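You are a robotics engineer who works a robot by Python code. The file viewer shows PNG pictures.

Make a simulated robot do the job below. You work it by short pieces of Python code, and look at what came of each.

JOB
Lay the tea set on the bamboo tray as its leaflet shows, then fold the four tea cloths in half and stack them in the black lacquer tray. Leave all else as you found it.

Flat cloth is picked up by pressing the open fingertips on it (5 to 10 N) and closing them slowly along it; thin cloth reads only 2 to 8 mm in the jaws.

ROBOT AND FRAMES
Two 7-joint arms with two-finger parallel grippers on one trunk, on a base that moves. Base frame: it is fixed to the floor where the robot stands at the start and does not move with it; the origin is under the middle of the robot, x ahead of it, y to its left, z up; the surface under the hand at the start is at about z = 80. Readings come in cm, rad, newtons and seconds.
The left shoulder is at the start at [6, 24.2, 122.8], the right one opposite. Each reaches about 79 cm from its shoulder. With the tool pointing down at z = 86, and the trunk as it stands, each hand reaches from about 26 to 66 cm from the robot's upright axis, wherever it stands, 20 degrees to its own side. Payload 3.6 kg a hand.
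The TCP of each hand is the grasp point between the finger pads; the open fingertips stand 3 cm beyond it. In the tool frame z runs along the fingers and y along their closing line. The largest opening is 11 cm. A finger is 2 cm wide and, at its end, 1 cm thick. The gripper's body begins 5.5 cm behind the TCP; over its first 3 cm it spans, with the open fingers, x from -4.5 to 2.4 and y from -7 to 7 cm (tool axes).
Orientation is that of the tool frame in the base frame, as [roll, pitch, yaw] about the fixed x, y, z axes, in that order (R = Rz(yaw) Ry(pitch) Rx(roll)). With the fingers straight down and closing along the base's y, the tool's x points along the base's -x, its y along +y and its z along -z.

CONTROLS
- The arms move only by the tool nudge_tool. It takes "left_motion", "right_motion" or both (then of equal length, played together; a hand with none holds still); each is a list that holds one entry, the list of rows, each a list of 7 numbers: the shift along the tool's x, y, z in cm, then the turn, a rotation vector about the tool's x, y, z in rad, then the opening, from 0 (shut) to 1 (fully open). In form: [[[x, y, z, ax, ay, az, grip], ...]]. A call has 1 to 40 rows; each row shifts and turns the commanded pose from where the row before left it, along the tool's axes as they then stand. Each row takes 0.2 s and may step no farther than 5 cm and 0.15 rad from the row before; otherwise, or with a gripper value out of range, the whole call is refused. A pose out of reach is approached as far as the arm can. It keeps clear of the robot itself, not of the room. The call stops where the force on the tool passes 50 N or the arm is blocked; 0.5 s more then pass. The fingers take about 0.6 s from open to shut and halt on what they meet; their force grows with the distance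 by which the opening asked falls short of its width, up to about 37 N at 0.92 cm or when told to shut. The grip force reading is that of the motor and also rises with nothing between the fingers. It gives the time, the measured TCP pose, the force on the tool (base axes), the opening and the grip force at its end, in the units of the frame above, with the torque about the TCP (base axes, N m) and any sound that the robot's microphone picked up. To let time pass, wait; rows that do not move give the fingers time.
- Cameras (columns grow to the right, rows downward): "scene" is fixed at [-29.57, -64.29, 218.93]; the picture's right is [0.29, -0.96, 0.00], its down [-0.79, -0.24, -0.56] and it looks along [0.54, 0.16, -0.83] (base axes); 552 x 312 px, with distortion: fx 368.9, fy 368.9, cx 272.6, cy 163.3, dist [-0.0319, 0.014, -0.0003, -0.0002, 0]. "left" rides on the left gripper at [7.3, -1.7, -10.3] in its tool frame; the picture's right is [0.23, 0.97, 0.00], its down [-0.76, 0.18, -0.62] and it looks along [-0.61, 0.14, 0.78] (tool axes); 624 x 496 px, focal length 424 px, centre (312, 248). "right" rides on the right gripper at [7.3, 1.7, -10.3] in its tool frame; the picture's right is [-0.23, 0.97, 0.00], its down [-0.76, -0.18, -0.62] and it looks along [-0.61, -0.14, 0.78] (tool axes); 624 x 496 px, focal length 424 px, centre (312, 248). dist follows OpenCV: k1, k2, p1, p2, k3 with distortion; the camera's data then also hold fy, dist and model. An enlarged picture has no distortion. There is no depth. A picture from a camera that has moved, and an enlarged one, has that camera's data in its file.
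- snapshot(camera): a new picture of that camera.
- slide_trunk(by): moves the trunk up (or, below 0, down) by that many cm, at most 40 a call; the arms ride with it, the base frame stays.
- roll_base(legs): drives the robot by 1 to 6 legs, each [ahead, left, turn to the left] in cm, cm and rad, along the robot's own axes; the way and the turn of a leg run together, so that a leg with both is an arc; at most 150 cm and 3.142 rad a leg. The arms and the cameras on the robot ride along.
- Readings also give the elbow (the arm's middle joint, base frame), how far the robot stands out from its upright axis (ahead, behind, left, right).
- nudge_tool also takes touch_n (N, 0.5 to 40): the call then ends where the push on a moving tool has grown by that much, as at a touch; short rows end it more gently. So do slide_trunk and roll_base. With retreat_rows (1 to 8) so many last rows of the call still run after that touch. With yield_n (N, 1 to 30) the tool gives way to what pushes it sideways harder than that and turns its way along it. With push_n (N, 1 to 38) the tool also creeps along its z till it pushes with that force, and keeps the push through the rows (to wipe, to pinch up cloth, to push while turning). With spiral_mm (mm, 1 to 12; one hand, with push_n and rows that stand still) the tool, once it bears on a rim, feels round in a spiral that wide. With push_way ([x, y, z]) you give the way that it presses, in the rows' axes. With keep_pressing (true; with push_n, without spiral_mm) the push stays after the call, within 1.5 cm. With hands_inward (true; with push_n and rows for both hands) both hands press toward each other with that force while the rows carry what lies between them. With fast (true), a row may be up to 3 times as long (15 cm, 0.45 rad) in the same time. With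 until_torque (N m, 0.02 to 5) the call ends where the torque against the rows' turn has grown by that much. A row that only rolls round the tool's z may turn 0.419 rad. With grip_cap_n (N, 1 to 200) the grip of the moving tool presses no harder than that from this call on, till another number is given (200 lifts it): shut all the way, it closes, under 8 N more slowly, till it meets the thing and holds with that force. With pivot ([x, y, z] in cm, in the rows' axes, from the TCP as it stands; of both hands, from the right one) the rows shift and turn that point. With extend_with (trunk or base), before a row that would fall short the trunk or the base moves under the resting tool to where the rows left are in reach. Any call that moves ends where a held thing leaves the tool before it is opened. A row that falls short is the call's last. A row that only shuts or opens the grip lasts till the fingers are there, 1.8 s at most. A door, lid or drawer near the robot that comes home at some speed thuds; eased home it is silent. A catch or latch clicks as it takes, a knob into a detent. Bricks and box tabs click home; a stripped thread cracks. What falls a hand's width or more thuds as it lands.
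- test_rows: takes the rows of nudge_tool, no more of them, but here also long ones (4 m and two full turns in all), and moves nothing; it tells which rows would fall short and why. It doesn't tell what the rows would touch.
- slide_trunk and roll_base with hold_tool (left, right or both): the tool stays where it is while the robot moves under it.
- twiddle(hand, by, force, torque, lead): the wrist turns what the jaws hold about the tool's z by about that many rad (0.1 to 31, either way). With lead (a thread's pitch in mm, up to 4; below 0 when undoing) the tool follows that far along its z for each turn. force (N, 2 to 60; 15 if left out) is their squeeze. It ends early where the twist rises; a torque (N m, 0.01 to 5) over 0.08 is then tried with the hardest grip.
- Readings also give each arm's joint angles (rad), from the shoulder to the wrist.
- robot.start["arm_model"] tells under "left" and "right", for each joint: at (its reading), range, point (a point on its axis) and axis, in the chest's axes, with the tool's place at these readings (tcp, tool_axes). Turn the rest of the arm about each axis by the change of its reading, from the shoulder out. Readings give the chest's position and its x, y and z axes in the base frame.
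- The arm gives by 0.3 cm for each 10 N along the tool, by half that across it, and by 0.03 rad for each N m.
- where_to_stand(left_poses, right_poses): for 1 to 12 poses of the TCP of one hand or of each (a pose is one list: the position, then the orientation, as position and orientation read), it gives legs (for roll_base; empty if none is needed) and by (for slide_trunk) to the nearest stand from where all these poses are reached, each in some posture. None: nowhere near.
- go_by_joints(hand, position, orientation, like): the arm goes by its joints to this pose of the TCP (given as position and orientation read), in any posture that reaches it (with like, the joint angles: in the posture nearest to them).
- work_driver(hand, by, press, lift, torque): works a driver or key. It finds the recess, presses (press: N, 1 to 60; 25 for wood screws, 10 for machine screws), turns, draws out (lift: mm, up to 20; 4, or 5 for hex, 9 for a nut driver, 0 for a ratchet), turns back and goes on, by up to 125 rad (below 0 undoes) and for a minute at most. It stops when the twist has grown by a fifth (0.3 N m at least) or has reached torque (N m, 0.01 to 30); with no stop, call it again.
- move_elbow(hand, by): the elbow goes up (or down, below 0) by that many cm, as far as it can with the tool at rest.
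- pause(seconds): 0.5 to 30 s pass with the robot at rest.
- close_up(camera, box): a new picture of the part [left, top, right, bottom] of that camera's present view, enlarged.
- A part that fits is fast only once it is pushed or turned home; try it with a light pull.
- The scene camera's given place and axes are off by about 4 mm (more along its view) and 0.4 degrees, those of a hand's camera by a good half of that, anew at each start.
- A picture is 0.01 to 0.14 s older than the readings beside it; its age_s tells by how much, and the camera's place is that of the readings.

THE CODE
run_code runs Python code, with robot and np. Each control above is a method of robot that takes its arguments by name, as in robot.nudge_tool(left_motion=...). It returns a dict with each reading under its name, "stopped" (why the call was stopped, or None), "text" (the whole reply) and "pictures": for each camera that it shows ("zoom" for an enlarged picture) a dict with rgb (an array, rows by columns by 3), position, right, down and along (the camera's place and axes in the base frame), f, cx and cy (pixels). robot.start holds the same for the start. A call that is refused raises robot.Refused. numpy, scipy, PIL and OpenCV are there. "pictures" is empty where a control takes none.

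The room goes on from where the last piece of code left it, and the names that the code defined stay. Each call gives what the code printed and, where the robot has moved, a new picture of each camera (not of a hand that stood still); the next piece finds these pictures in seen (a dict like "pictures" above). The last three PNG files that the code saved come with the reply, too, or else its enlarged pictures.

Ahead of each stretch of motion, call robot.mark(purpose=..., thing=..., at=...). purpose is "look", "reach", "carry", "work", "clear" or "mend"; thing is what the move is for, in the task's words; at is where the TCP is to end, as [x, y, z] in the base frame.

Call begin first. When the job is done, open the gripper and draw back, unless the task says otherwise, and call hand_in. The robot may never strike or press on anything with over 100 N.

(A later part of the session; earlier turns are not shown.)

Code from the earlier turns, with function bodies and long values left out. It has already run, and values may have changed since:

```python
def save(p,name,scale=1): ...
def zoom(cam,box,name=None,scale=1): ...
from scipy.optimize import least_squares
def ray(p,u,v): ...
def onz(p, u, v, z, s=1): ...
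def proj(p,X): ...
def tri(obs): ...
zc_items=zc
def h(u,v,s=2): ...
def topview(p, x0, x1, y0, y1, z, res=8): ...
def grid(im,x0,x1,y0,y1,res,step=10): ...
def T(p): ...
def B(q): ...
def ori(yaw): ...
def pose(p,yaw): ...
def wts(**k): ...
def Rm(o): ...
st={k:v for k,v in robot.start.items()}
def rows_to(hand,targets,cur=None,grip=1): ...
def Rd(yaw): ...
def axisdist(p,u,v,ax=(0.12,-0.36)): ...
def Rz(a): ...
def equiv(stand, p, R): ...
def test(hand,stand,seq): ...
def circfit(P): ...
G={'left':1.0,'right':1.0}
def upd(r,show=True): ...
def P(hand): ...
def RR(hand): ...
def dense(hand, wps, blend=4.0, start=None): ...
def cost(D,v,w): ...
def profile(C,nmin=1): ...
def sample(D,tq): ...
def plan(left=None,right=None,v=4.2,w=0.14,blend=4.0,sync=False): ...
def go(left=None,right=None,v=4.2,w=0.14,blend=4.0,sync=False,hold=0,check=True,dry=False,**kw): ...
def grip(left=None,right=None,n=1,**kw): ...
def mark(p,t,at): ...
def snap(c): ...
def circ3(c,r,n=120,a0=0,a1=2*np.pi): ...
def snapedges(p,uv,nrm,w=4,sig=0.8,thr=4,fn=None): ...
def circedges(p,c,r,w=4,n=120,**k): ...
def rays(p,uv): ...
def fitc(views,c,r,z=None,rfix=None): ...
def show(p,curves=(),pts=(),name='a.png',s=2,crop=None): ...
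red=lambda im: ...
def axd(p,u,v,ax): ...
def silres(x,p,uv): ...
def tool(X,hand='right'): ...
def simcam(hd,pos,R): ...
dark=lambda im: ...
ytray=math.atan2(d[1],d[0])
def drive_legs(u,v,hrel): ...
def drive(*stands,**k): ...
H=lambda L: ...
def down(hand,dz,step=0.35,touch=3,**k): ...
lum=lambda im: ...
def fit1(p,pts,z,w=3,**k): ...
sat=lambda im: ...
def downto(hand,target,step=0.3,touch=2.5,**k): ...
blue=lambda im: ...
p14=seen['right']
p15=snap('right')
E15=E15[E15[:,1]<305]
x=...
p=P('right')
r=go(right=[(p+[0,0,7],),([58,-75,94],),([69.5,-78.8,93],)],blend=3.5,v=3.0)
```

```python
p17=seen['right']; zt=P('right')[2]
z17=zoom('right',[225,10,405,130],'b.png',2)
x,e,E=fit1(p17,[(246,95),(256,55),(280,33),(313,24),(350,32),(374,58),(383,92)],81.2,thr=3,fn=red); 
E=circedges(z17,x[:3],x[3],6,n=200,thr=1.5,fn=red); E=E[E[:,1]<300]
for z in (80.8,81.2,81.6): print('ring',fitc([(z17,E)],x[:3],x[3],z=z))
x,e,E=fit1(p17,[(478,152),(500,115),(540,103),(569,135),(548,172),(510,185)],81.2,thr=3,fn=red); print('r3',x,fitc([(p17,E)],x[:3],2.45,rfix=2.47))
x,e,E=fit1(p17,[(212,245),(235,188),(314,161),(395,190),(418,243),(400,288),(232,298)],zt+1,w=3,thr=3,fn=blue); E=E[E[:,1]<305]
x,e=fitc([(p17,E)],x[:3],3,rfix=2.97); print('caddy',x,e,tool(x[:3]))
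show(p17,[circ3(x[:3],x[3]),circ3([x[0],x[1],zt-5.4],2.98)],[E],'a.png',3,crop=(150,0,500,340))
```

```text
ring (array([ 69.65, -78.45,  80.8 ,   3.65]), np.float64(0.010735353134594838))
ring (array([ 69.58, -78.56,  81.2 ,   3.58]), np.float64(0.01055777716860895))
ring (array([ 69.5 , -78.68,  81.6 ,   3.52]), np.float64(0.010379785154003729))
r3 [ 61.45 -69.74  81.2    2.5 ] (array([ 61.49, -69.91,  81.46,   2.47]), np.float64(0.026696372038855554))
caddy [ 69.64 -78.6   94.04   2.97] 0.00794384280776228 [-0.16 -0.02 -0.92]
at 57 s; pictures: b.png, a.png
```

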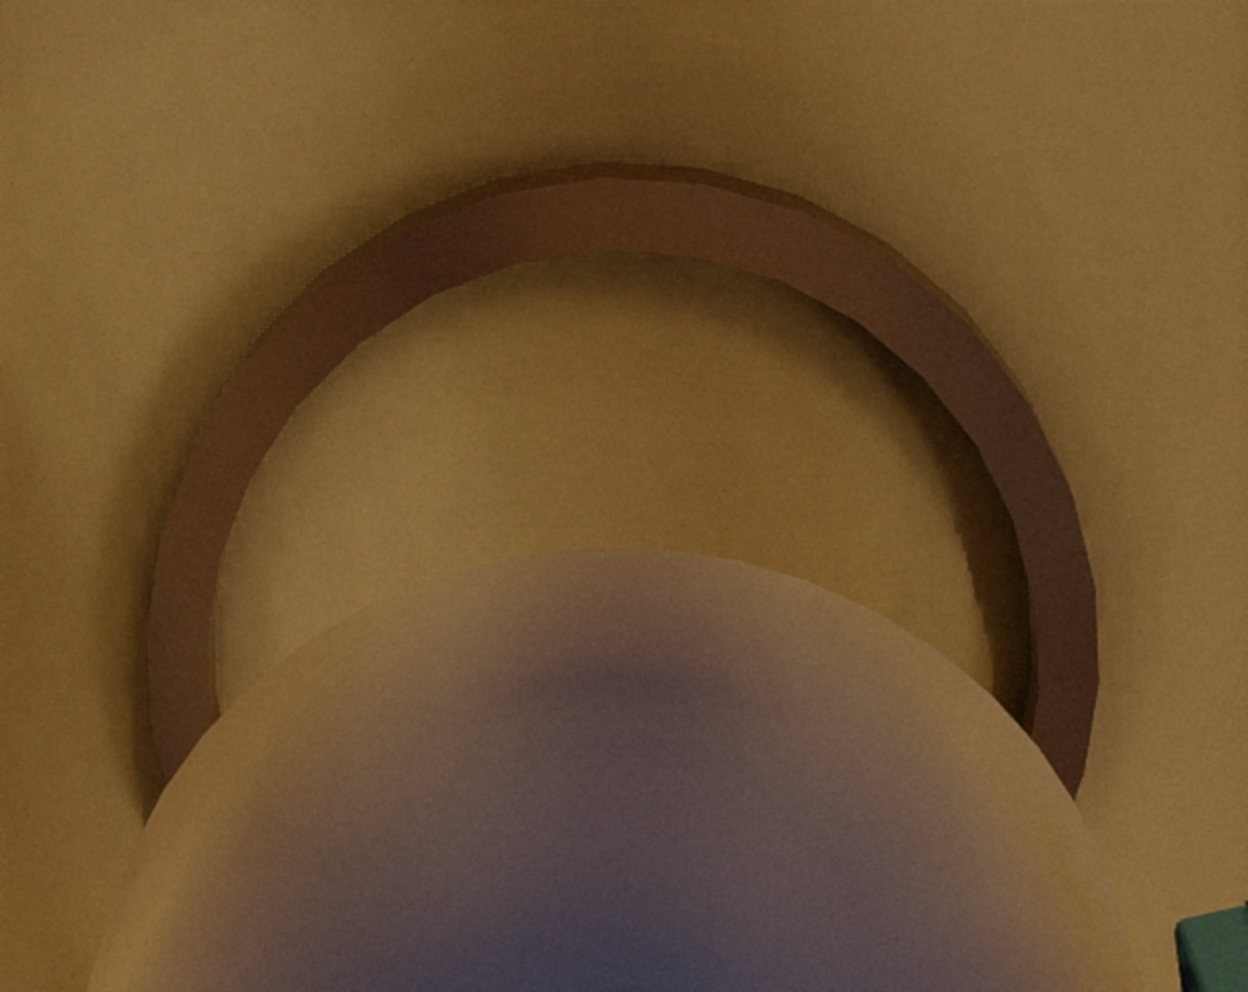

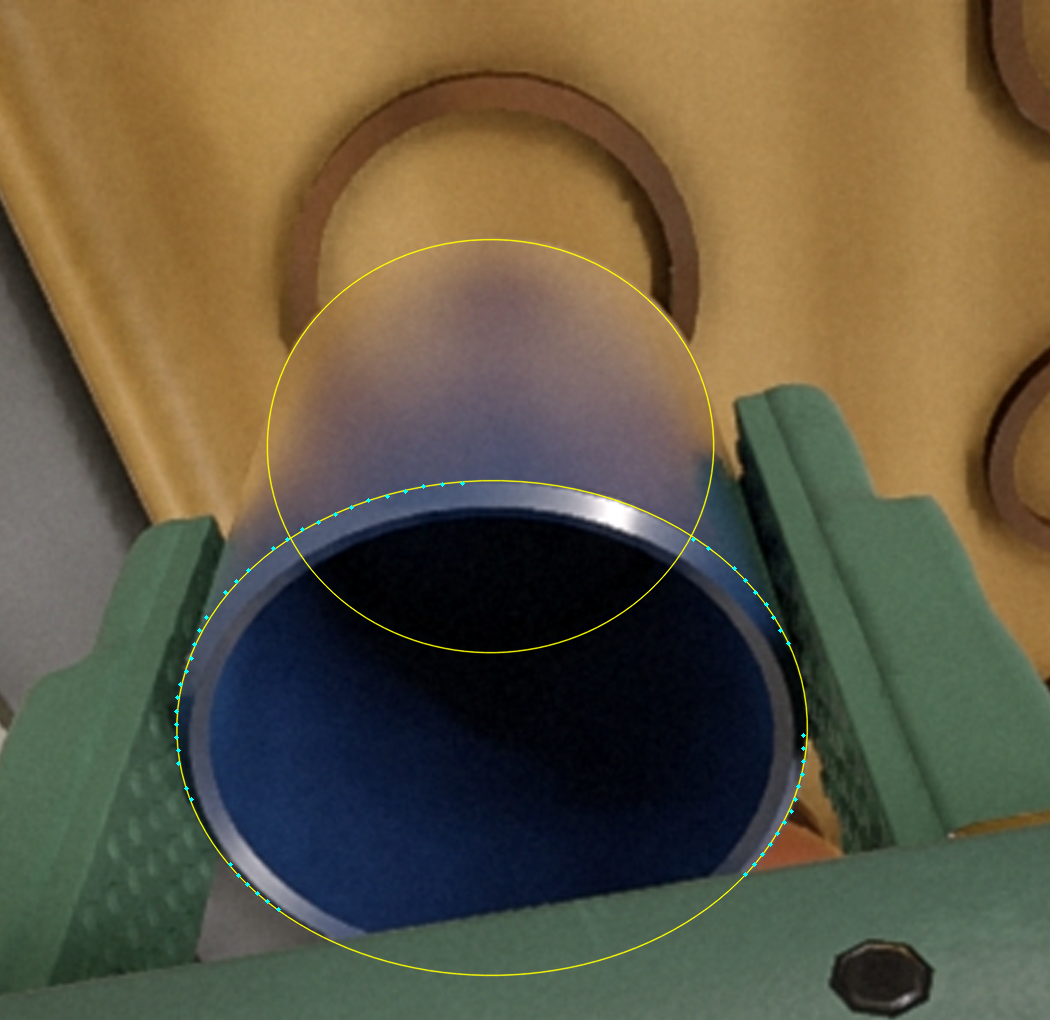

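```python
inn=H([(215,640),(222,560),(262,455),(350,348),(440,293),(520,262),(620,251),(710,258),(800,291),(890,340),(975,437),(1015,520),(1035,660)])
for z in (81,81.25): print(fitc([(z17,inn)],(69.6,-78.5,z),3.1,z=z))
xin=fitc([(z17,inn)],(69.6,-78.5,z),3.1,z=81.15)[0]
CAD_OFF=np.array([0.08,0.14])
tg=np.r_[xin[:2]-CAD_OFF,87.5]; print(tg)
go(right=[(tg+[0,0,2.5],Rd(ytray)),(tg,)],v=2.2,blend=1)
z18=zoom('right',[215,35,415,175])
show(z18,[circ3(xin[:3],xin[3]),circ3(np.r_[P('right')[:2]+CAD_OFF,P('right')[2]-5.3],2.98)],[],'a.png')
```

```text
(array([ 69.62, -78.43,  81.  ,   3.15]), np.float64(0.018831114292633178))
(array([ 69.57, -78.5 ,  81.25,   3.12]), np.float64(0.018676041221342032))
[ 69.51 -78.61  87.5 ]
t=58.4 stopped=None
 right p=[69.47, -78.5, 87.58] o=[-3.14, 0.004, -1.951] F=[0.1, -0.1, -1.0] M=[0.01, 0.04, 0.0] w=5.97 gf=22.0 elbow=[43.2, -66.51, 109.6] q=[0.482, 1.037, 0.166, 0.721, 1.415, -1.861, -0.958]
 base [9.04, -25.5, 0.421] chest [12.98, -23.86, 123.13]
at 58 s; pictures: scene, right, a.png
```

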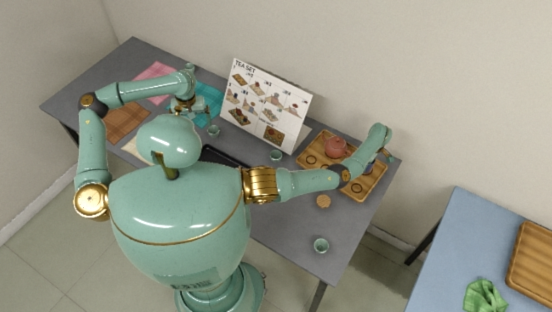

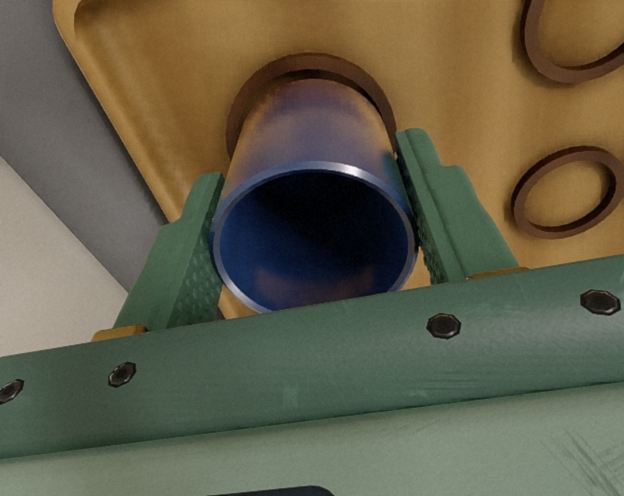

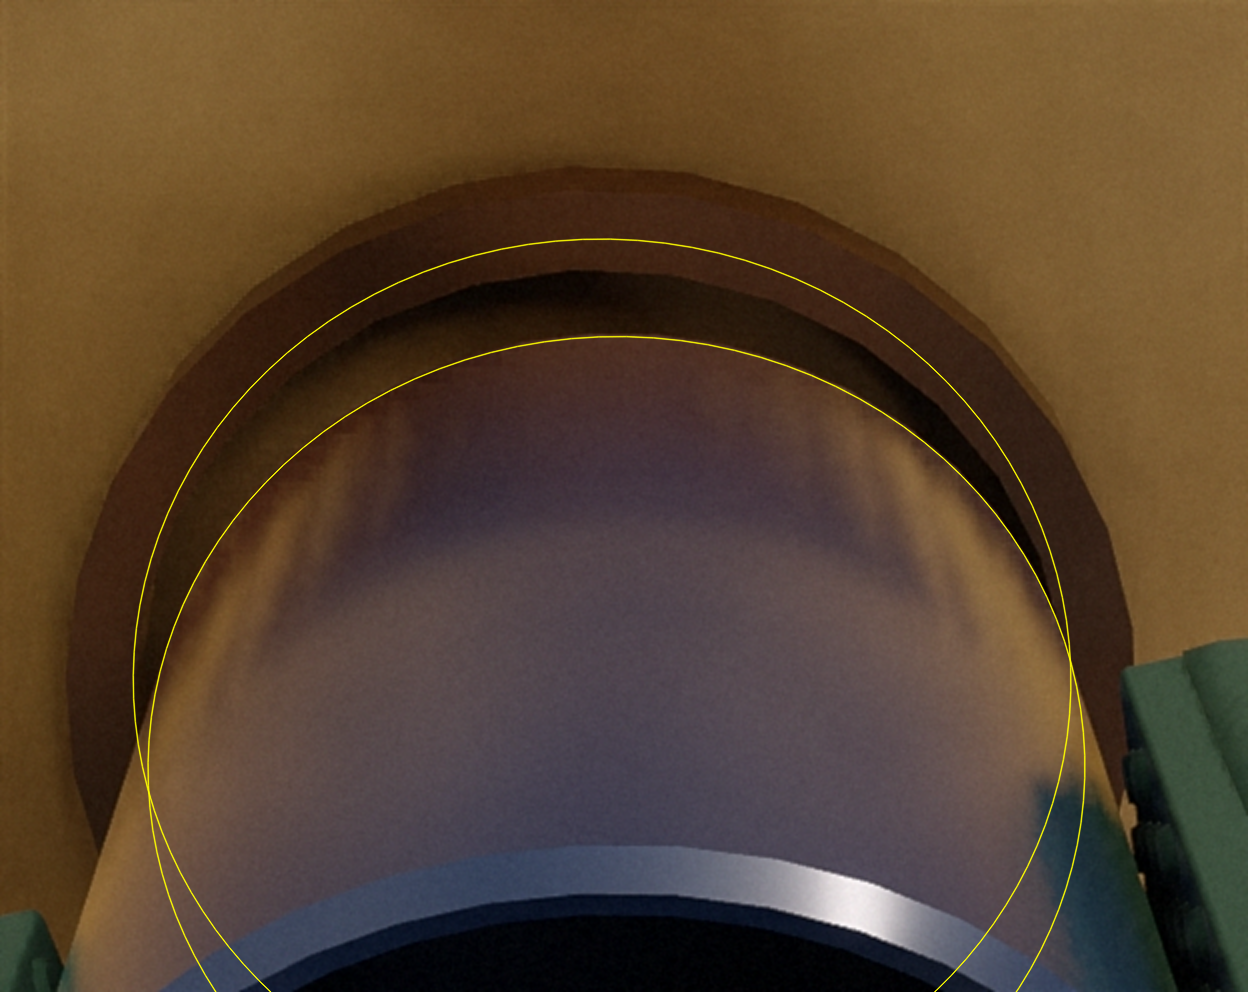

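```python
inn2=H([(147,670),(153,590),(205,478),(282,388),(375,323),(480,284),(580,270),(680,276),(775,301),(862,343),(940,405),(1000,478),(1043,565)])
print(fitc([(z17,inn),(z18,inn2)],(69.6,-78.5,81),3.1))
for z in (80,80.3,80.6,80.9,81.2): print(fitc([(z17,inn)],(69.6,-78.5,z),3.1,z=z)[0],fitc([(z18,inn2)],(69.6,-78.5,z),3.1,z=z)[0])
p18=seen['right']
x,e,E=fit1(p18,[(512,210),(535,168),(585,146),(620,165),(600,222),(552,238)],81.2,thr=3,fn=red); print('r3',x,fitc([(p18,E)],x[:3],2.45,rfix=2.47))
x2,e,E2=fit1(p17,[(478,152),(500,115),(540,103),(569,135),(548,172),(510,185)],81.2,thr=3,fn=red); print(fitc([(p18,E),(p17,E2)],x[:3],2.45))
print(P('right')[:2]+CAD_OFF)
```

```text
(array([ 69.12, -79.15,  83.45,   2.78]), np.float64(0.012746516543306718))
[ 69.81 -78.14  80.     3.29] [ 69.99 -77.9   80.     3.33]
[ 69.75 -78.22  80.3    3.25] [ 69.9  -78.01  80.3    3.28]
[ 69.69 -78.31  80.6    3.21] [ 69.82 -78.13  80.6    3.22]
[ 69.64 -78.4   80.9    3.17] [ 69.74 -78.24  80.9    3.16]
[ 69.58 -78.49  81.2    3.12] [ 69.66 -78.36  81.2    3.11]
r3 [ 61.47 -69.61  81.2    2.48] (array([ 61.48, -69.65,  81.24,   2.47]), np.float64(0.013908007127766853))
(array([ 61.54, -70.01,  81.6 ,   2.45]), np.float64(0.027726339803558542))
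[ 69.55 -78.36]
at 58 s; pictures: none, as the robot has not moved
```

```python
d=np.array([69.66,-78.39,87.0])-P('right'); R=RR('right')
rows=[[*map(float,R.T@(d/2)),0,0,0,0.0]]*2+[[*map(float,R.T@np.array([0,0,-.3])),0,0,0,0.0]]*6
upd(robot.nudge_tool(right_motion=[rows],touch_n=3),'right');
```

```text
t=60.3 stopped=stopped in row 7 (right hand): the force on the tool changed by as much as was asked; the commanded pose now lies on the row's line, as far along as the tool got
 right p=[69.74, -78.41, 86.09] o=[-3.14, 0.004, -1.951] F=[0.1, 0.7, -0.6] M=[-0.08, 0.06, 0.0] w=5.97 gf=21.8 elbow=[44.01, -65.72, 109.5] q=[0.539, 1.016, 0.127, 0.639, 1.363, -1.796, -1.019]
 base [9.04, -25.5, 0.421] chest [12.97, -23.85, 123.13]
at 60 s; pictures: scene, right
```

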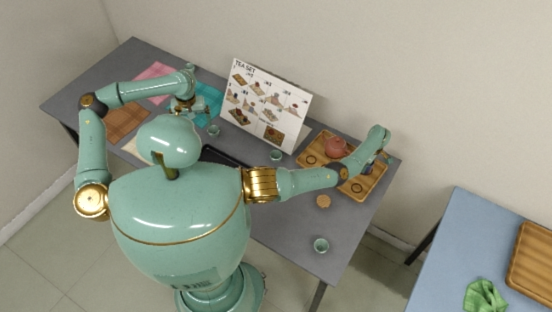

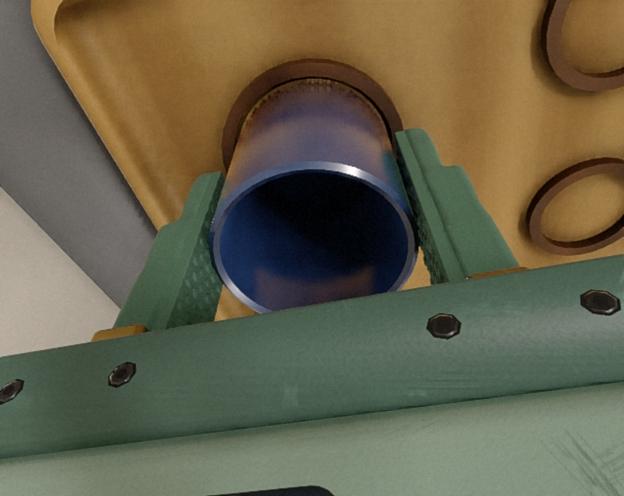

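```python
CAD=np.array([69.82,-78.27,87.1])
mark('clear','tea caddy',[69.7,-78.4,93])
grip(right=0.7)
mark('reach','caddy lid',[47.7,-64.5,90])
p=P('right')
go(right=[(p+[0,0,8],None,0.7),([52,-67.2,93],None,0.75),([47.7,-64.5,90],None,0.76)],blend=3)
```

```text
t=60.9 stopped=None
 right p=[69.69, -78.45, 86.13] o=[-3.14, 0.004, -1.951] F=[0.2, 0.1, 0.2] M=[-0.01, 0.03, 0.01] w=7.68 gf=0.0 elbow=[44.01, -65.72, 109.5] q=[0.536, 1.018, 0.129, 0.642, 1.365, -1.799, -1.018]
 base [9.04, -25.5, 0.421] chest [12.97, -23.85, 123.13]
t=63.4 stopped=None
 right p=[47.64, -64.49, 89.99] o=[-3.138, 0.009, -1.948] F=[0.3, 0.3, 0.1] M=[-0.04, 0.04, 0.0] w=8.27 gf=0.1 elbow=[19.41, -68.89, 103.3] q=[-0.604, 0.611, 0.838, 2.173, 1.777, -2.297, -0.119]
 base [9.04, -25.5, 0.421] chest [12.94, -23.86, 123.18]
at 63 s; pictures: scene, right
```

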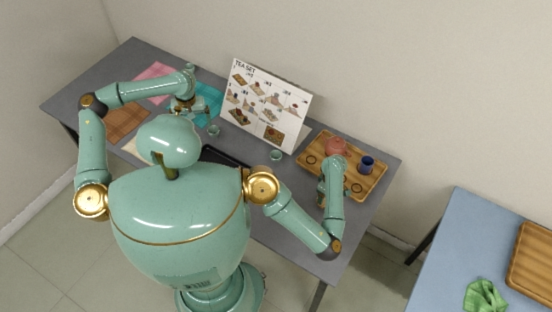

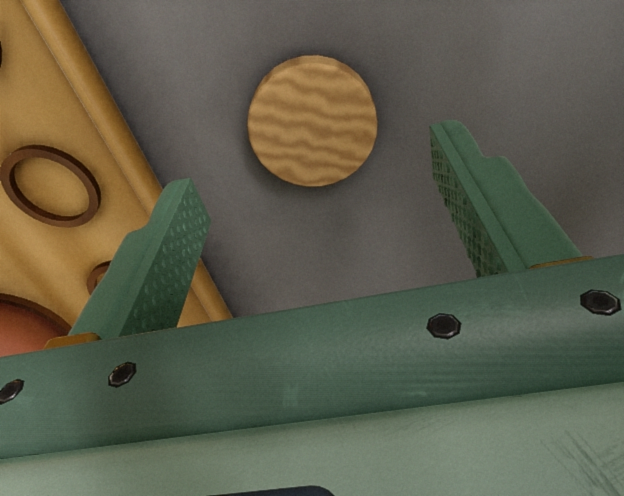

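```python
p19=seen['right']
z19=zoom('right',[225,40,400,200])
x,e,E=fit1(p19,[(248,122),(262,160),(312,187),(360,165),(378,120),(312,64)],81.5,thr=3,fn=sat); 
E=circedges(z19,x[:3],x[3],8,n=200,thr=1.5,fn=sat); E19=E[E[:,1]>235]
x14,e,E=fit1(p14,[(260,163),(285,158),(315,172),(329,202),(318,230),(290,242)],81.5,thr=3,fn=sat); E14l=E[(E[:,0]>275)&(E[:,1]>198)]
for z in (81,81.5,82,82.5): print(fitc([(z19,E19)],x[:3],3,z=z)[0],fitc([(p14,E14l)],x[:3],3,z=z)[0])
x3,e,E=fit1(p19,[(0,175),(25,145),(70,155),(101,198),(72,226),(25,213)],81.2,thr=3,fn=red); print('r3',x3,fitc([(p19,E)],x3[:3],2.45,rfix=2.47))
xl,e=fitc([(z19,E19)],x[:3],3,rfix=3.0); print(xl)
show(z19,[circ3(xl[:3],xl[3]),circ3(xl[:3]-[0,0,1],xl[3])],[],'a.png')
show(zc_items,[circ3([48.0,-63.1,81.9],3.0),circ3([48.0,-63.1,80.9],3.0)],[],'b.png',6,crop=(260,85,340,155))
zz=zoom('scene',[226,100,262,120],'c.png',2)
```

```text
[ 48.08 -63.91  81.     3.07] [ 47.95 -63.99  81.     3.02]
[ 47.95 -64.09  81.5    2.99] [ 47.74 -64.23  81.5    2.96]
[ 47.83 -64.27  82.     2.91] [ 47.52 -64.48  82.     2.9 ]
[ 47.7  -64.45  82.5    2.83] [ 47.31 -64.72  82.5    2.84]
r3 [ 60.96 -69.12  81.2    2.5 ] (array([ 60.71, -69.15,  81.47,   2.47]), np.float64(0.02923110590685951))
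[ 47.97 -64.06  81.43   3.  ]
at 63 s; pictures: a.png, b.png, c.png
```

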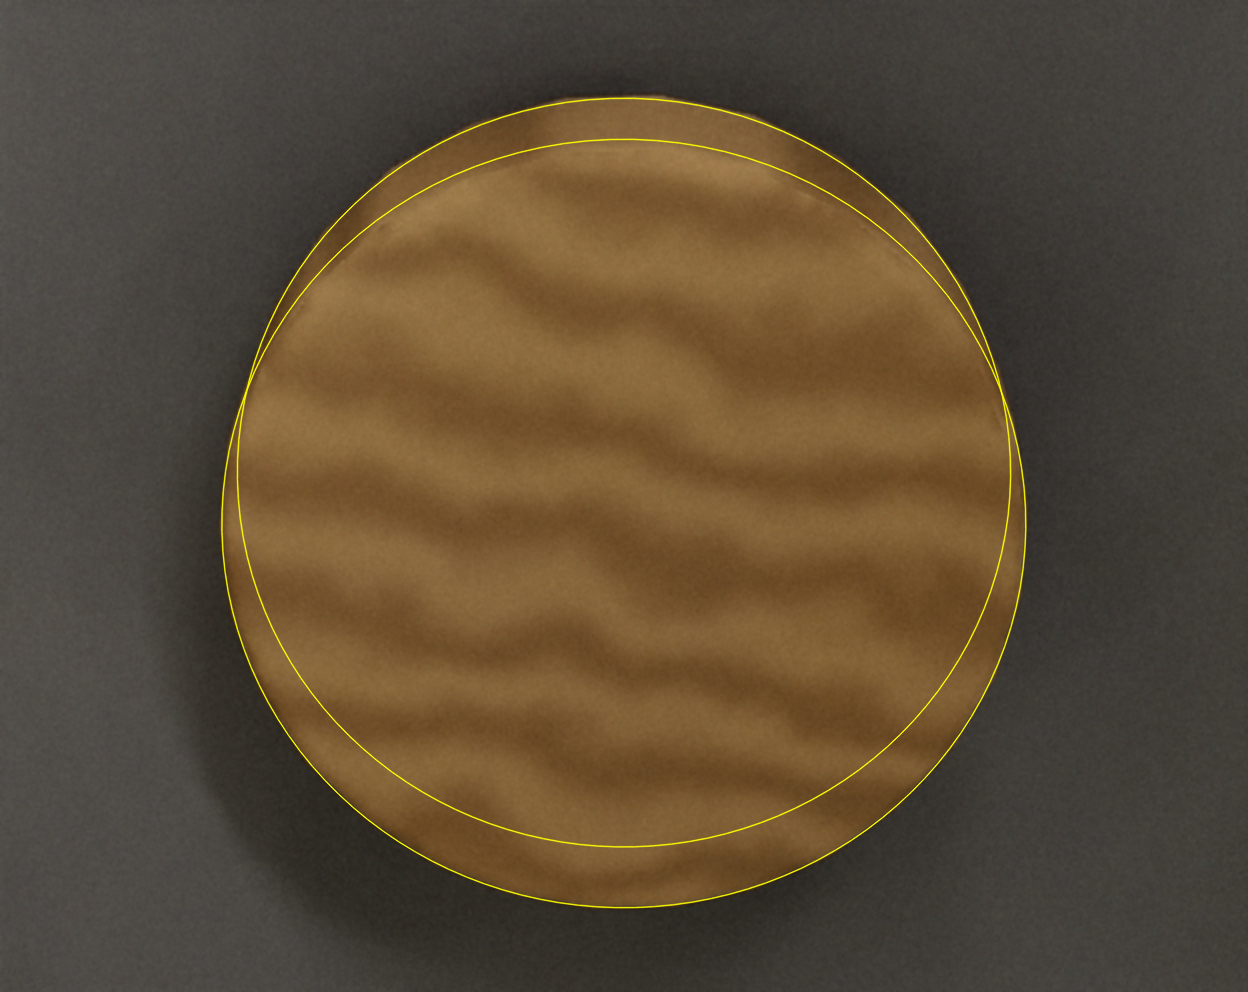

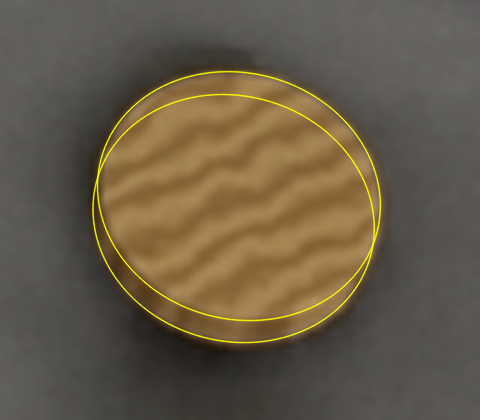

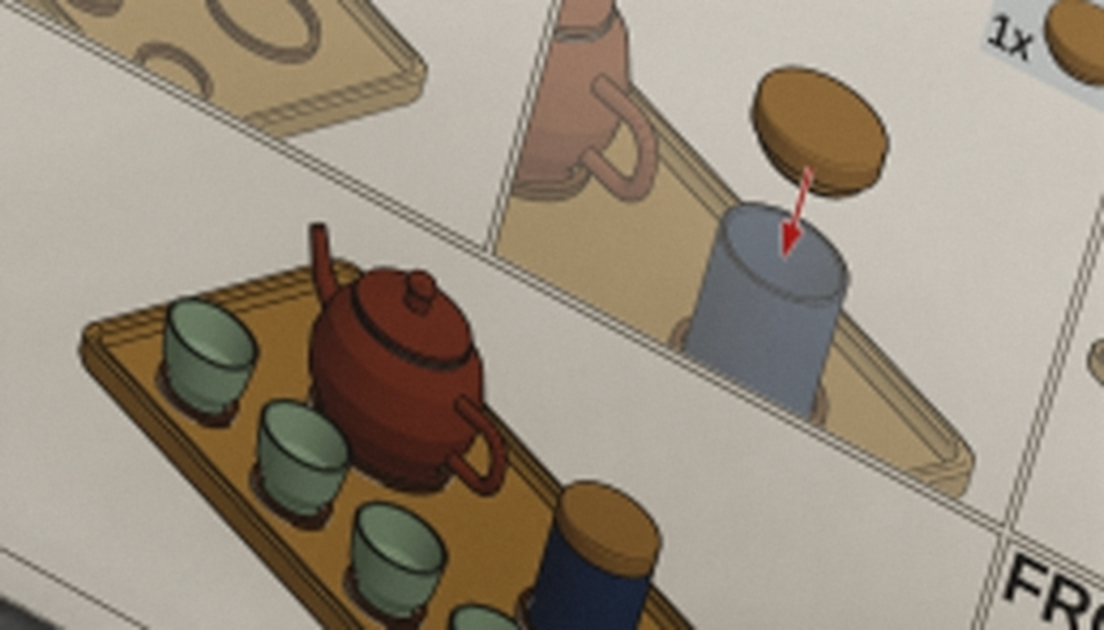

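```python
mark('reach','caddy lid',[48.0,-63.95,83.5])
go(right=[([48.0,-63.95,86.5],Rd(ytray),0.7),([48.0,-63.95,83.5],None,0.68)],v=2.5,blend=1.5)
grip(right=0.0,grip_cap_n=25)
p20=snap('right')
x,e,E=fit1(p20,[tuple(q) for q in proj(p20,circ3([47.97,-64.06,81.45],3.0,8))],81.45,w=6,thr=2,fn=sat); E=E[E[:,1]>135]
x,e=fitc([(p20,E)],x[:3],3,rfix=st['right_gripper_width']/2+.02); print(x,e,tool(x[:3]))
show(p20,[circ3(x[:3],x[3])],[E],'a.png',3,crop=(150,50,500,340))
```

```text
t=64.6 stopped=None
 right p=[47.99, -63.91, 83.51] o=[3.141, 0.0, -1.951] F=[0.1, 0.4, 0.2] M=[-0.06, 0.02, -0.01] w=7.37 gf=0.1 elbow=[19.19, -64.81, 99.2] q=[-0.469, 0.469, 0.712, 2.046, 1.494, -2.201, -0.316]
 base [9.04, -25.5, 0.421] chest [12.96, -23.84, 123.09]
t=65.9 stopped=None
 right p=[47.97, -63.94, 83.52] o=[3.142, 0.0, -1.953] F=[-0.9, 0.1, 1.8] M=[-0.01, -0.01, 0.0] w=5.83 gf=21.6 elbow=[19.19, -64.81, 99.2] q=[-0.471, 0.469, 0.712, 2.046, 1.494, -2.199, -0.314]
 base [9.04, -25.5, 0.421] chest [12.94, -23.84, 123.09]
[ 47.92 -64.04  81.81   2.94] 0.012301687680930318 [0.11 0.01 1.71]
at 66 s; pictures: scene, right, a.png
```

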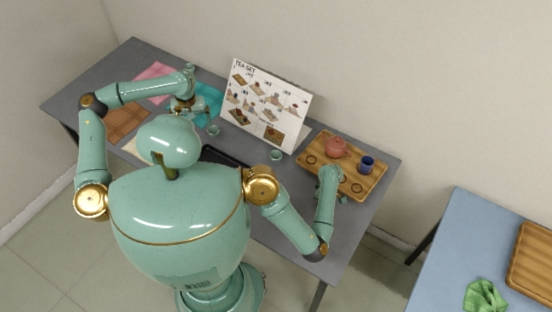

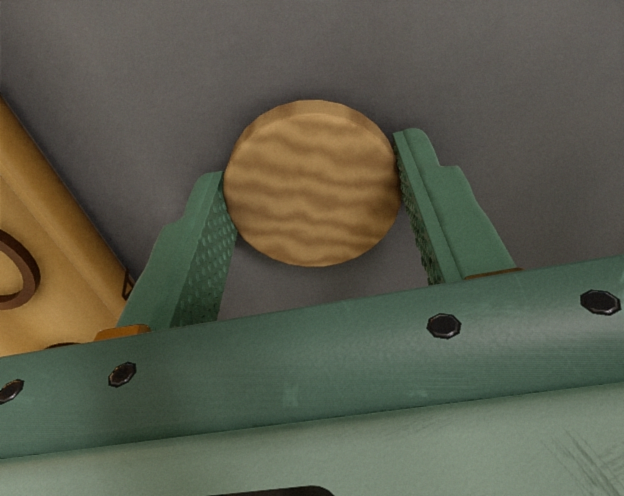

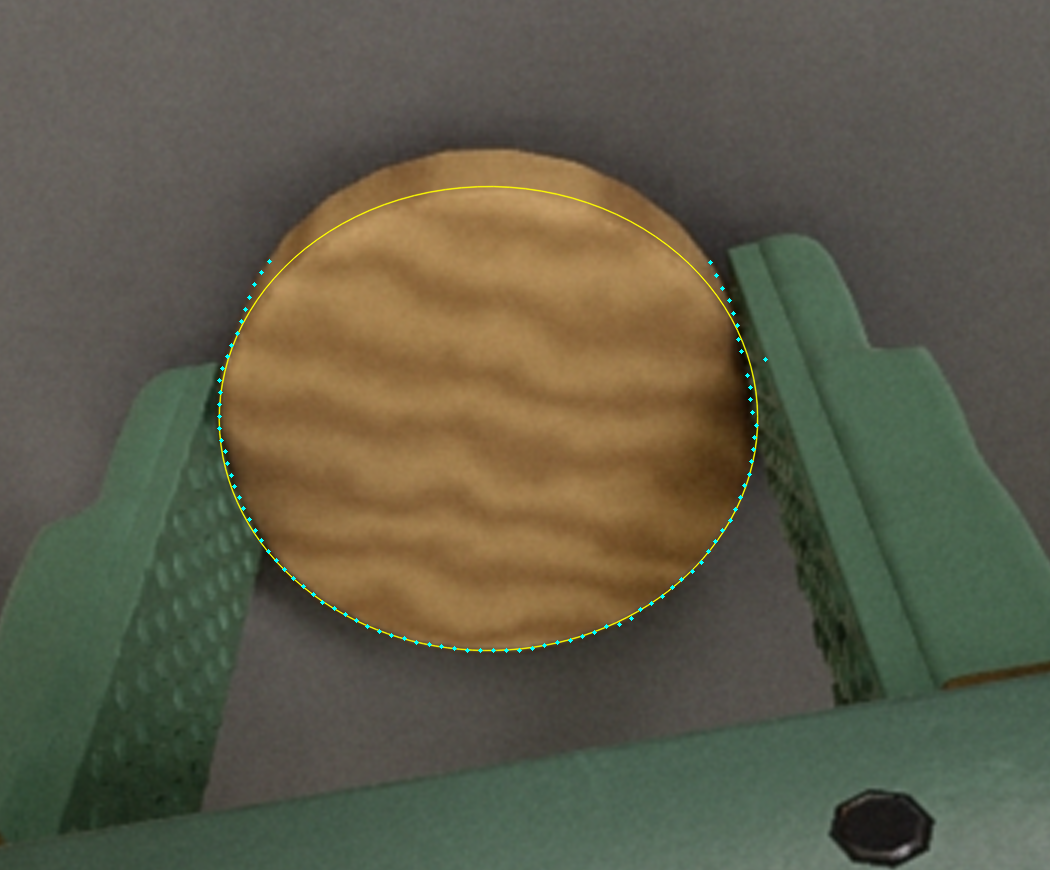

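```python
mark('carry','caddy lid',[69.8,-78.25,90])
p=P('right')
r=go(right=[(p+[0,0,7],),([62,-73.4,96.5],),([69.8,-78.3,95],)],blend=3.5,v=3.4)
```

```text
t=68.8 stopped=None
 right p=[69.92, -78.25, 94.9] o=[3.14, -0.002, -1.946] F=[-0.1, 0.1, -0.2] M=[0.0, 0.0, 0.0] w=5.83 gf=22.3 elbow=[42.68, -68.41, 112.49] q=[0.469, 1.155, 0.133, 0.874, 1.642, -2.077, -0.756]
 base [9.04, -25.5, 0.421] chest [12.98, -23.85, 123.07]
at 69 s; pictures: scene, right
```

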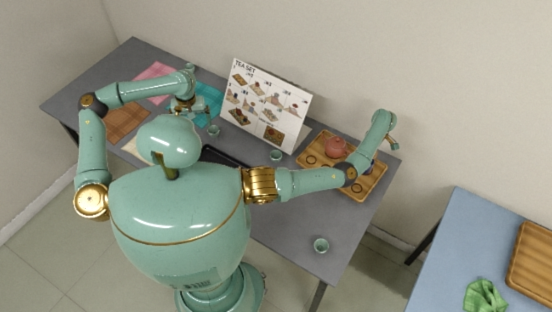

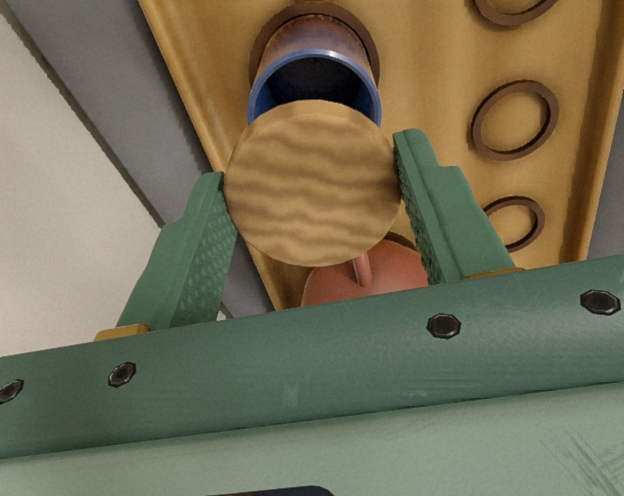

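```python
p21=seen['right']; zt=P('right')[2]
z21=zoom('right',[215,30,415,190])
x,e,E=fit1(p21,[(247,115),(256,82),(280,58),(315,48),(350,58),(373,82),(382,112)],87,thr=3,fn=blue); 
E=circedges(z21,x[:3],x[3],6,n=200,thr=1.5,fn=blue); E=E[E[:,1]<265]
xc2,e=fitc([(z21,E)],x[:3],3,rfix=2.97); print(xc2,e,tool(xc2[:3])); print(fitc([(z21,E)],x[:3],3,z=87.0))
x,e,El=fit1(p21,[(225,185),(312,112),(402,183),(312,267),(245,235),(380,235)],zt-1.8,w=4,thr=2,fn=sat); El=El[(El[:,1]>160)&(El[:,1]<240)]
Eb=circedges(z21,[*P('right')[:2],zt-2.8],2.97,8,n=200,thr=2,fn=lambda im:im[...,2]-im[...,0]); Eb=Eb[Eb[:,1]<260]
for zz_ in (2.7,2.9,3.1): 
    xb,e=fitc([(z21,Eb)],[*P('right')[:2],zt-zz_],2.97,z=zt-zz_,rfix=2.96); print(xb,e,tool(xb[:3]))
show(z21,[circ3(xc2[:3],xc2[3])],[E,Eb],'a.png')
```

```text
[ 69.69 -78.42  86.99   2.97] 0.001813622036743734 [0.22 0.14 7.91]
(array([ 69.69, -78.42,  87.  ,   2.97]), np.float64(0.0018244665760995815))
[ 69.89 -78.29  92.2    2.96] 0.004545022641585517 [0.04 0.01 2.7 ]
[ 69.92 -78.23  92.     2.96] 0.0042834817785619705 [-0.02 -0.    2.9 ]
[ 69.96 -78.18  91.8    2.96] 0.005119122505375051 [-0.09 -0.02  3.1 ]
at 69 s; pictures: a.png
```

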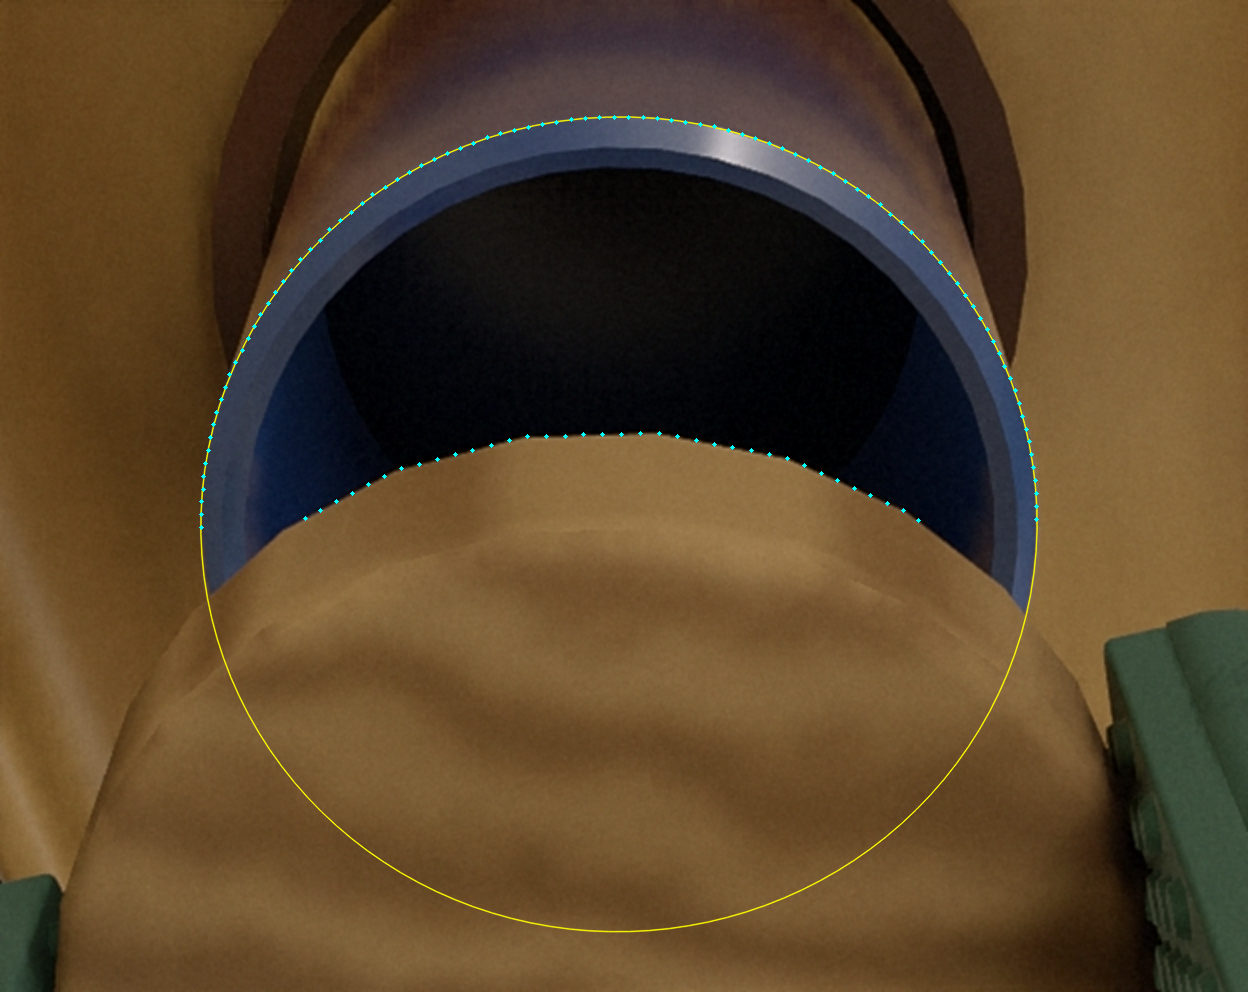

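```python
go(right=[([69.73,-78.36,93],Rd(ytray)),([69.74,-78.34,91.3],)],v=2.0,blend=0.7)
downto('right',[69.75,-78.32,89.2],0.3,4)
z22=zoom('right',[200,40,430,200],'a.png',2)
```

```text
t=69.8 stopped=None
 right p=[69.71, -78.34, 91.32] o=[3.138, 0.0, -1.945] F=[0.4, 0.0, -0.1] M=[0.0, 0.06, 0.0] w=5.83 gf=22.0 elbow=[42.82, -67.71, 111.22] q=[0.461, 1.11, 0.12, 0.812, 1.56, -1.963, -0.85]
 base [9.04, -25.5, 0.421] chest [12.96, -23.85, 123.08]
t=71.4 stopped=stopped in row 6 (right hand): the force on the tool changed by as much as was asked; the commanded pose now lies on the row's line, as far along as the tool got
 right p=[69.79, -78.33, 90.46] o=[3.138, -0.002, -1.948] F=[0.6, 0.1, 1.4] M=[0.01, 0.1, 0.0] w=5.83 gf=21.9 elbow=[42.98, -67.41, 110.89] q=[0.476, 1.098, 0.108, 0.785, 1.534, -1.934, -0.873]
 base [9.04, -25.5, 0.421] chest [12.97, -23.84, 123.07]
at 71 s; pictures: scene, right, a.png
```

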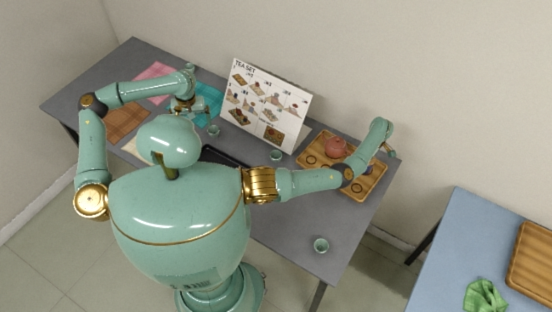

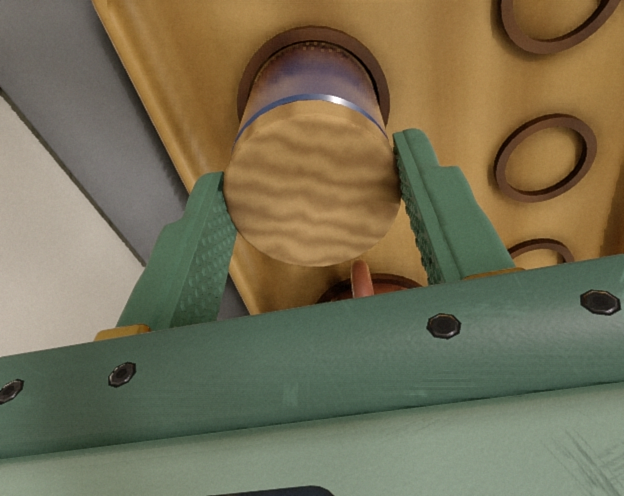

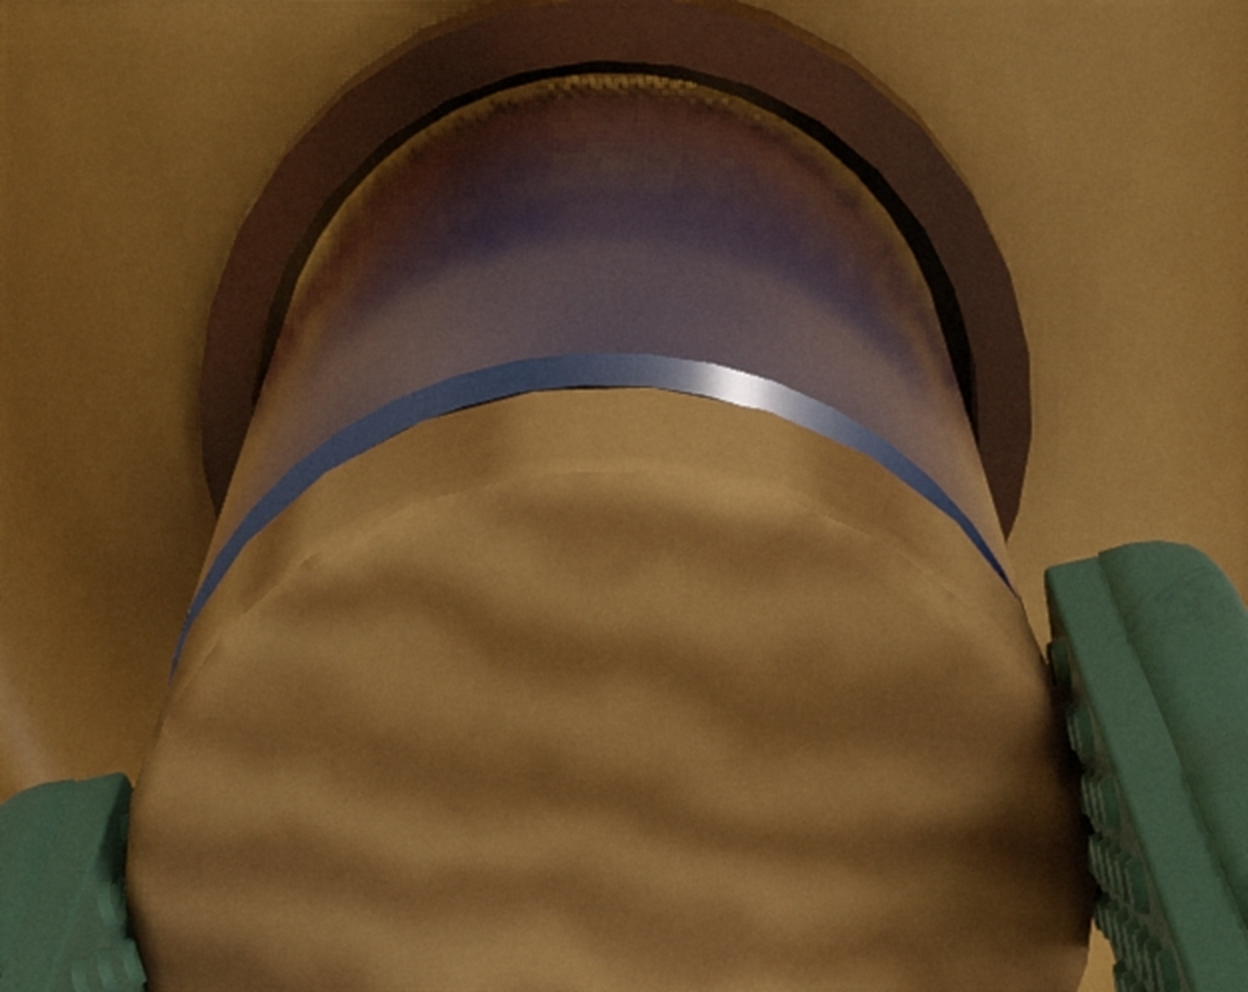

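```python
zt=P('right')[2]
E=circedges(z22,[69.75,-78.35,87.0],2.97,6,n=240,thr=1.5,fn=blue); E=E[E[:,1]<300]
xx,e=fitc([(z22,E)],[69.75,-78.35,87.0],3,rfix=2.97); print('caddy edge',xx,e,tool(xx[:3]))
print(fitc([(z22,E)],[69.75,-78.35,87.0],3,z=87.0))
Eb=circedges(z22,[*P('right')[:2],zt-2.9],2.96,5,n=240,thr=1.5,fn=lambda im:im[...,2]-im[...,0]); Eb=Eb[Eb[:,1]<320]
xb,e=fitc([(z22,Eb)],[*P('right')[:2],zt-2.9],2.96,rfix=2.96); print('lid lower edge',xb,e,tool(xb[:3]))
# caddy profile from the earlier view
o1=H([(620,148),(500,168),(400,222),(320,300),(260,400),(226,500),(740,165),(850,226),(940,318),(1000,430),(1017,520)])
i1=H([(620,168),(500,188),(400,247),(325,322),(270,420),(246,520),(740,187),(840,245),(918,320),(975,425),(994,520)])
for L in (o1,i1):
    s=least_squares(lambda y:[np.linalg.norm(onz(z21,*q,y[0])[:2]-xc2[:2])-y[1] for q in L],[87,2.8]); print(s.x)
show(z22,[],[E,Eb],'a.png')
zs22=zoom('scene',[345,140,395,185],'c.png',2)
```

```text
caddy edge [ 69.8  -78.36  87.03   2.97] 0.002876240137665187 [ 0.01 -0.03  3.43]
(array([ 69.81, -78.34,  87.  ,   2.98]), np.float64(0.0028601122150504477))
lid lower edge [ 69.77 -78.35  87.61   2.96] 0.004667537524882803 [ 0.02 -0.    2.85]
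[87.11  2.78]
[87.02  2.64]
at 71 s; pictures: a.png, c.png
```

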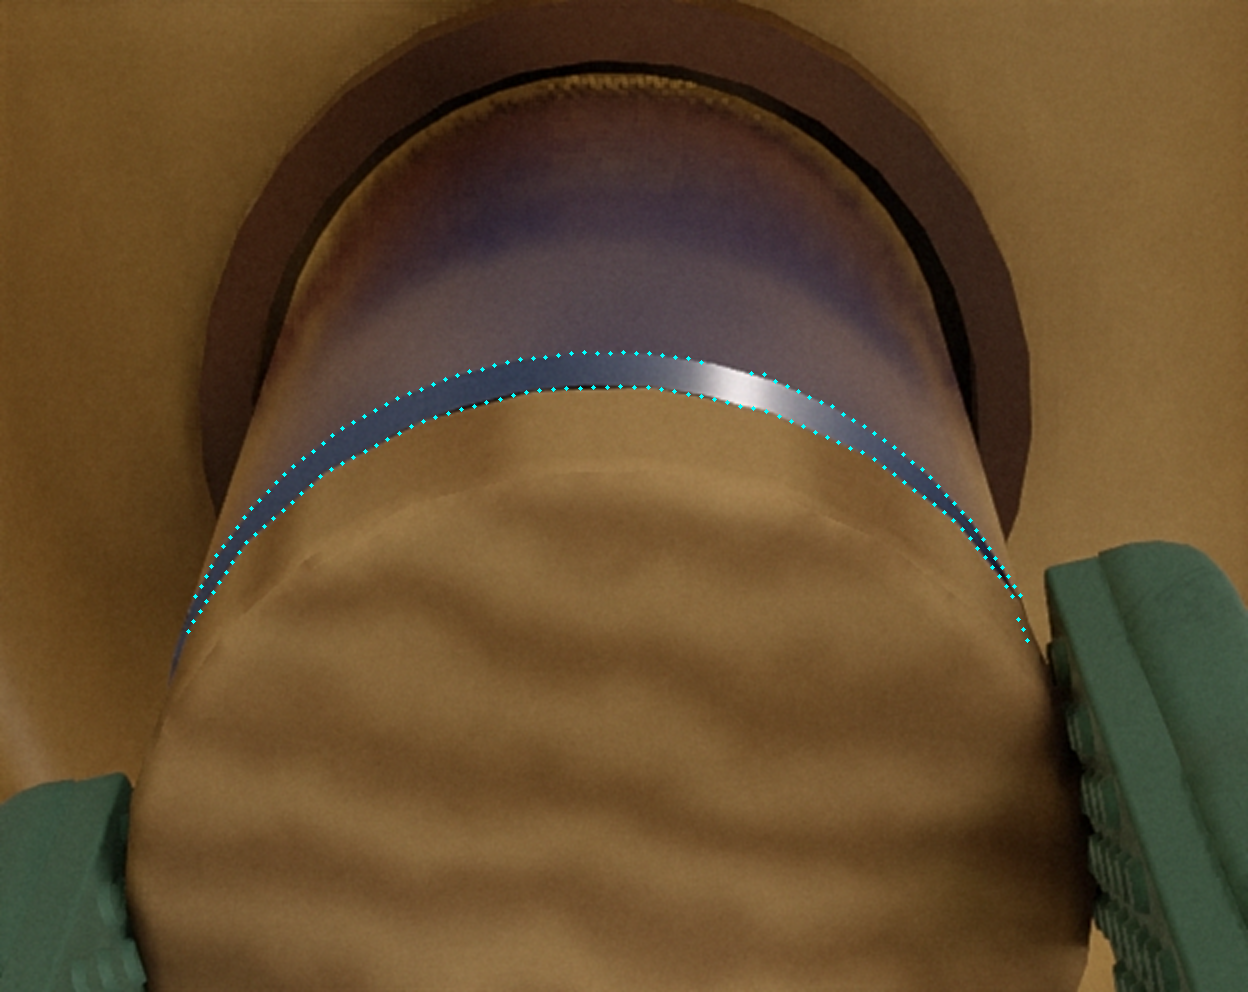

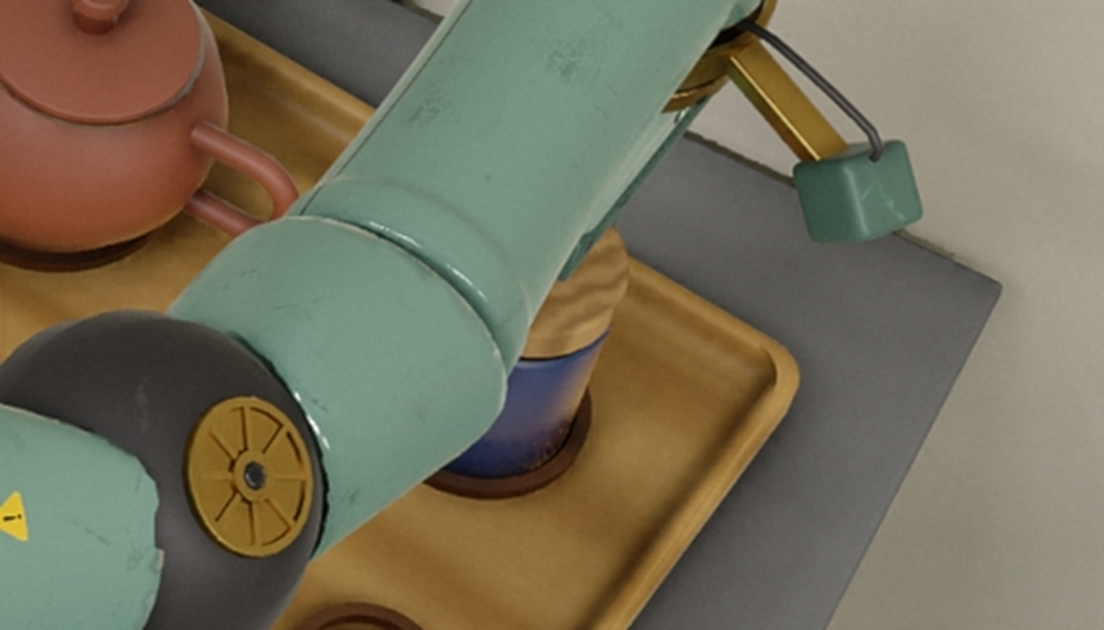

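```python
mark('work','caddy lid',[69.79,-78.33,90.0])
r=robot.nudge_tool(right_motion=[[[0,0,0,0,0,0,0.0]]*8],push_n=20,grip_cap_n=200); upd(r,'right'); print(r['text'])
z23=zoom('right',[200,40,430,200],'a.png',2)
```

```text
t=73.2 stopped=None
 right p=[69.81, -78.34, 90.06] o=[3.14, 0.0, -1.948] F=[1.1, 0.7, 20.5] M=[0.13, 0.26, 0.0] w=5.78 gf=34.9 elbow=[43.39, -67.09, 110.88] q=[0.51, 1.087, 0.089, 0.744, 1.508, -1.909, -0.908]
 base [9.04, -25.5, 0.421] chest [12.8, -23.65, 123.11]
clock: 73.2
left_position: [47.36, -10.9, 115.09]
left_orientation: [-3.14, -0.007, -2.721]
left_force: [0.3, -0.4, 0.1]
left_mean force: [0.25, -0.37, 0.03]
left_moment: [0.06, 0.04, 0.0]
left_gripper_width: 11.0
left_grasp_force: 0.0
left_joint angles: [1.984, 0.15, -1.56, 1.635, 2.52, -1.962, 2.135]
left_elbow: [31.41, 12.9, 132.21]
right_position: [69.81, -78.34, 90.06]
right_orientation: [3.14, 0.0, -1.948]
right_force: [1.1, 0.7, 20.5]
right_mean force: [1.28, 0.57, 14.17]
right_moment: [0.13, 0.26, 0.0]
right_gripper_width: 5.78
right_grasp_force: 34.9
right_joint angles: [0.51, 1.087, 0.089, 0.744, 1.508, -1.909, -0.908]
right_elbow: [43.39, -67.09, 110.88]
right joints allow a turn about the tool's z of: [3.84, -2.094]
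trunk travel left (down, up): [-34.4, 41.9]
robot x, y, heading: [9.04, -25.5, 0.421]
stands out: [47.0, 29.0, 32.0, 79.0]
chest position: [12.8, -23.65, 123.11]
chest axes: [[0.9074, 0.4055, -0.1102], [-0.4082, 0.9129, -0.0018], [0.0999, 0.0466, 0.9939]]
at 73 s; pictures: scene, right, a.png
```

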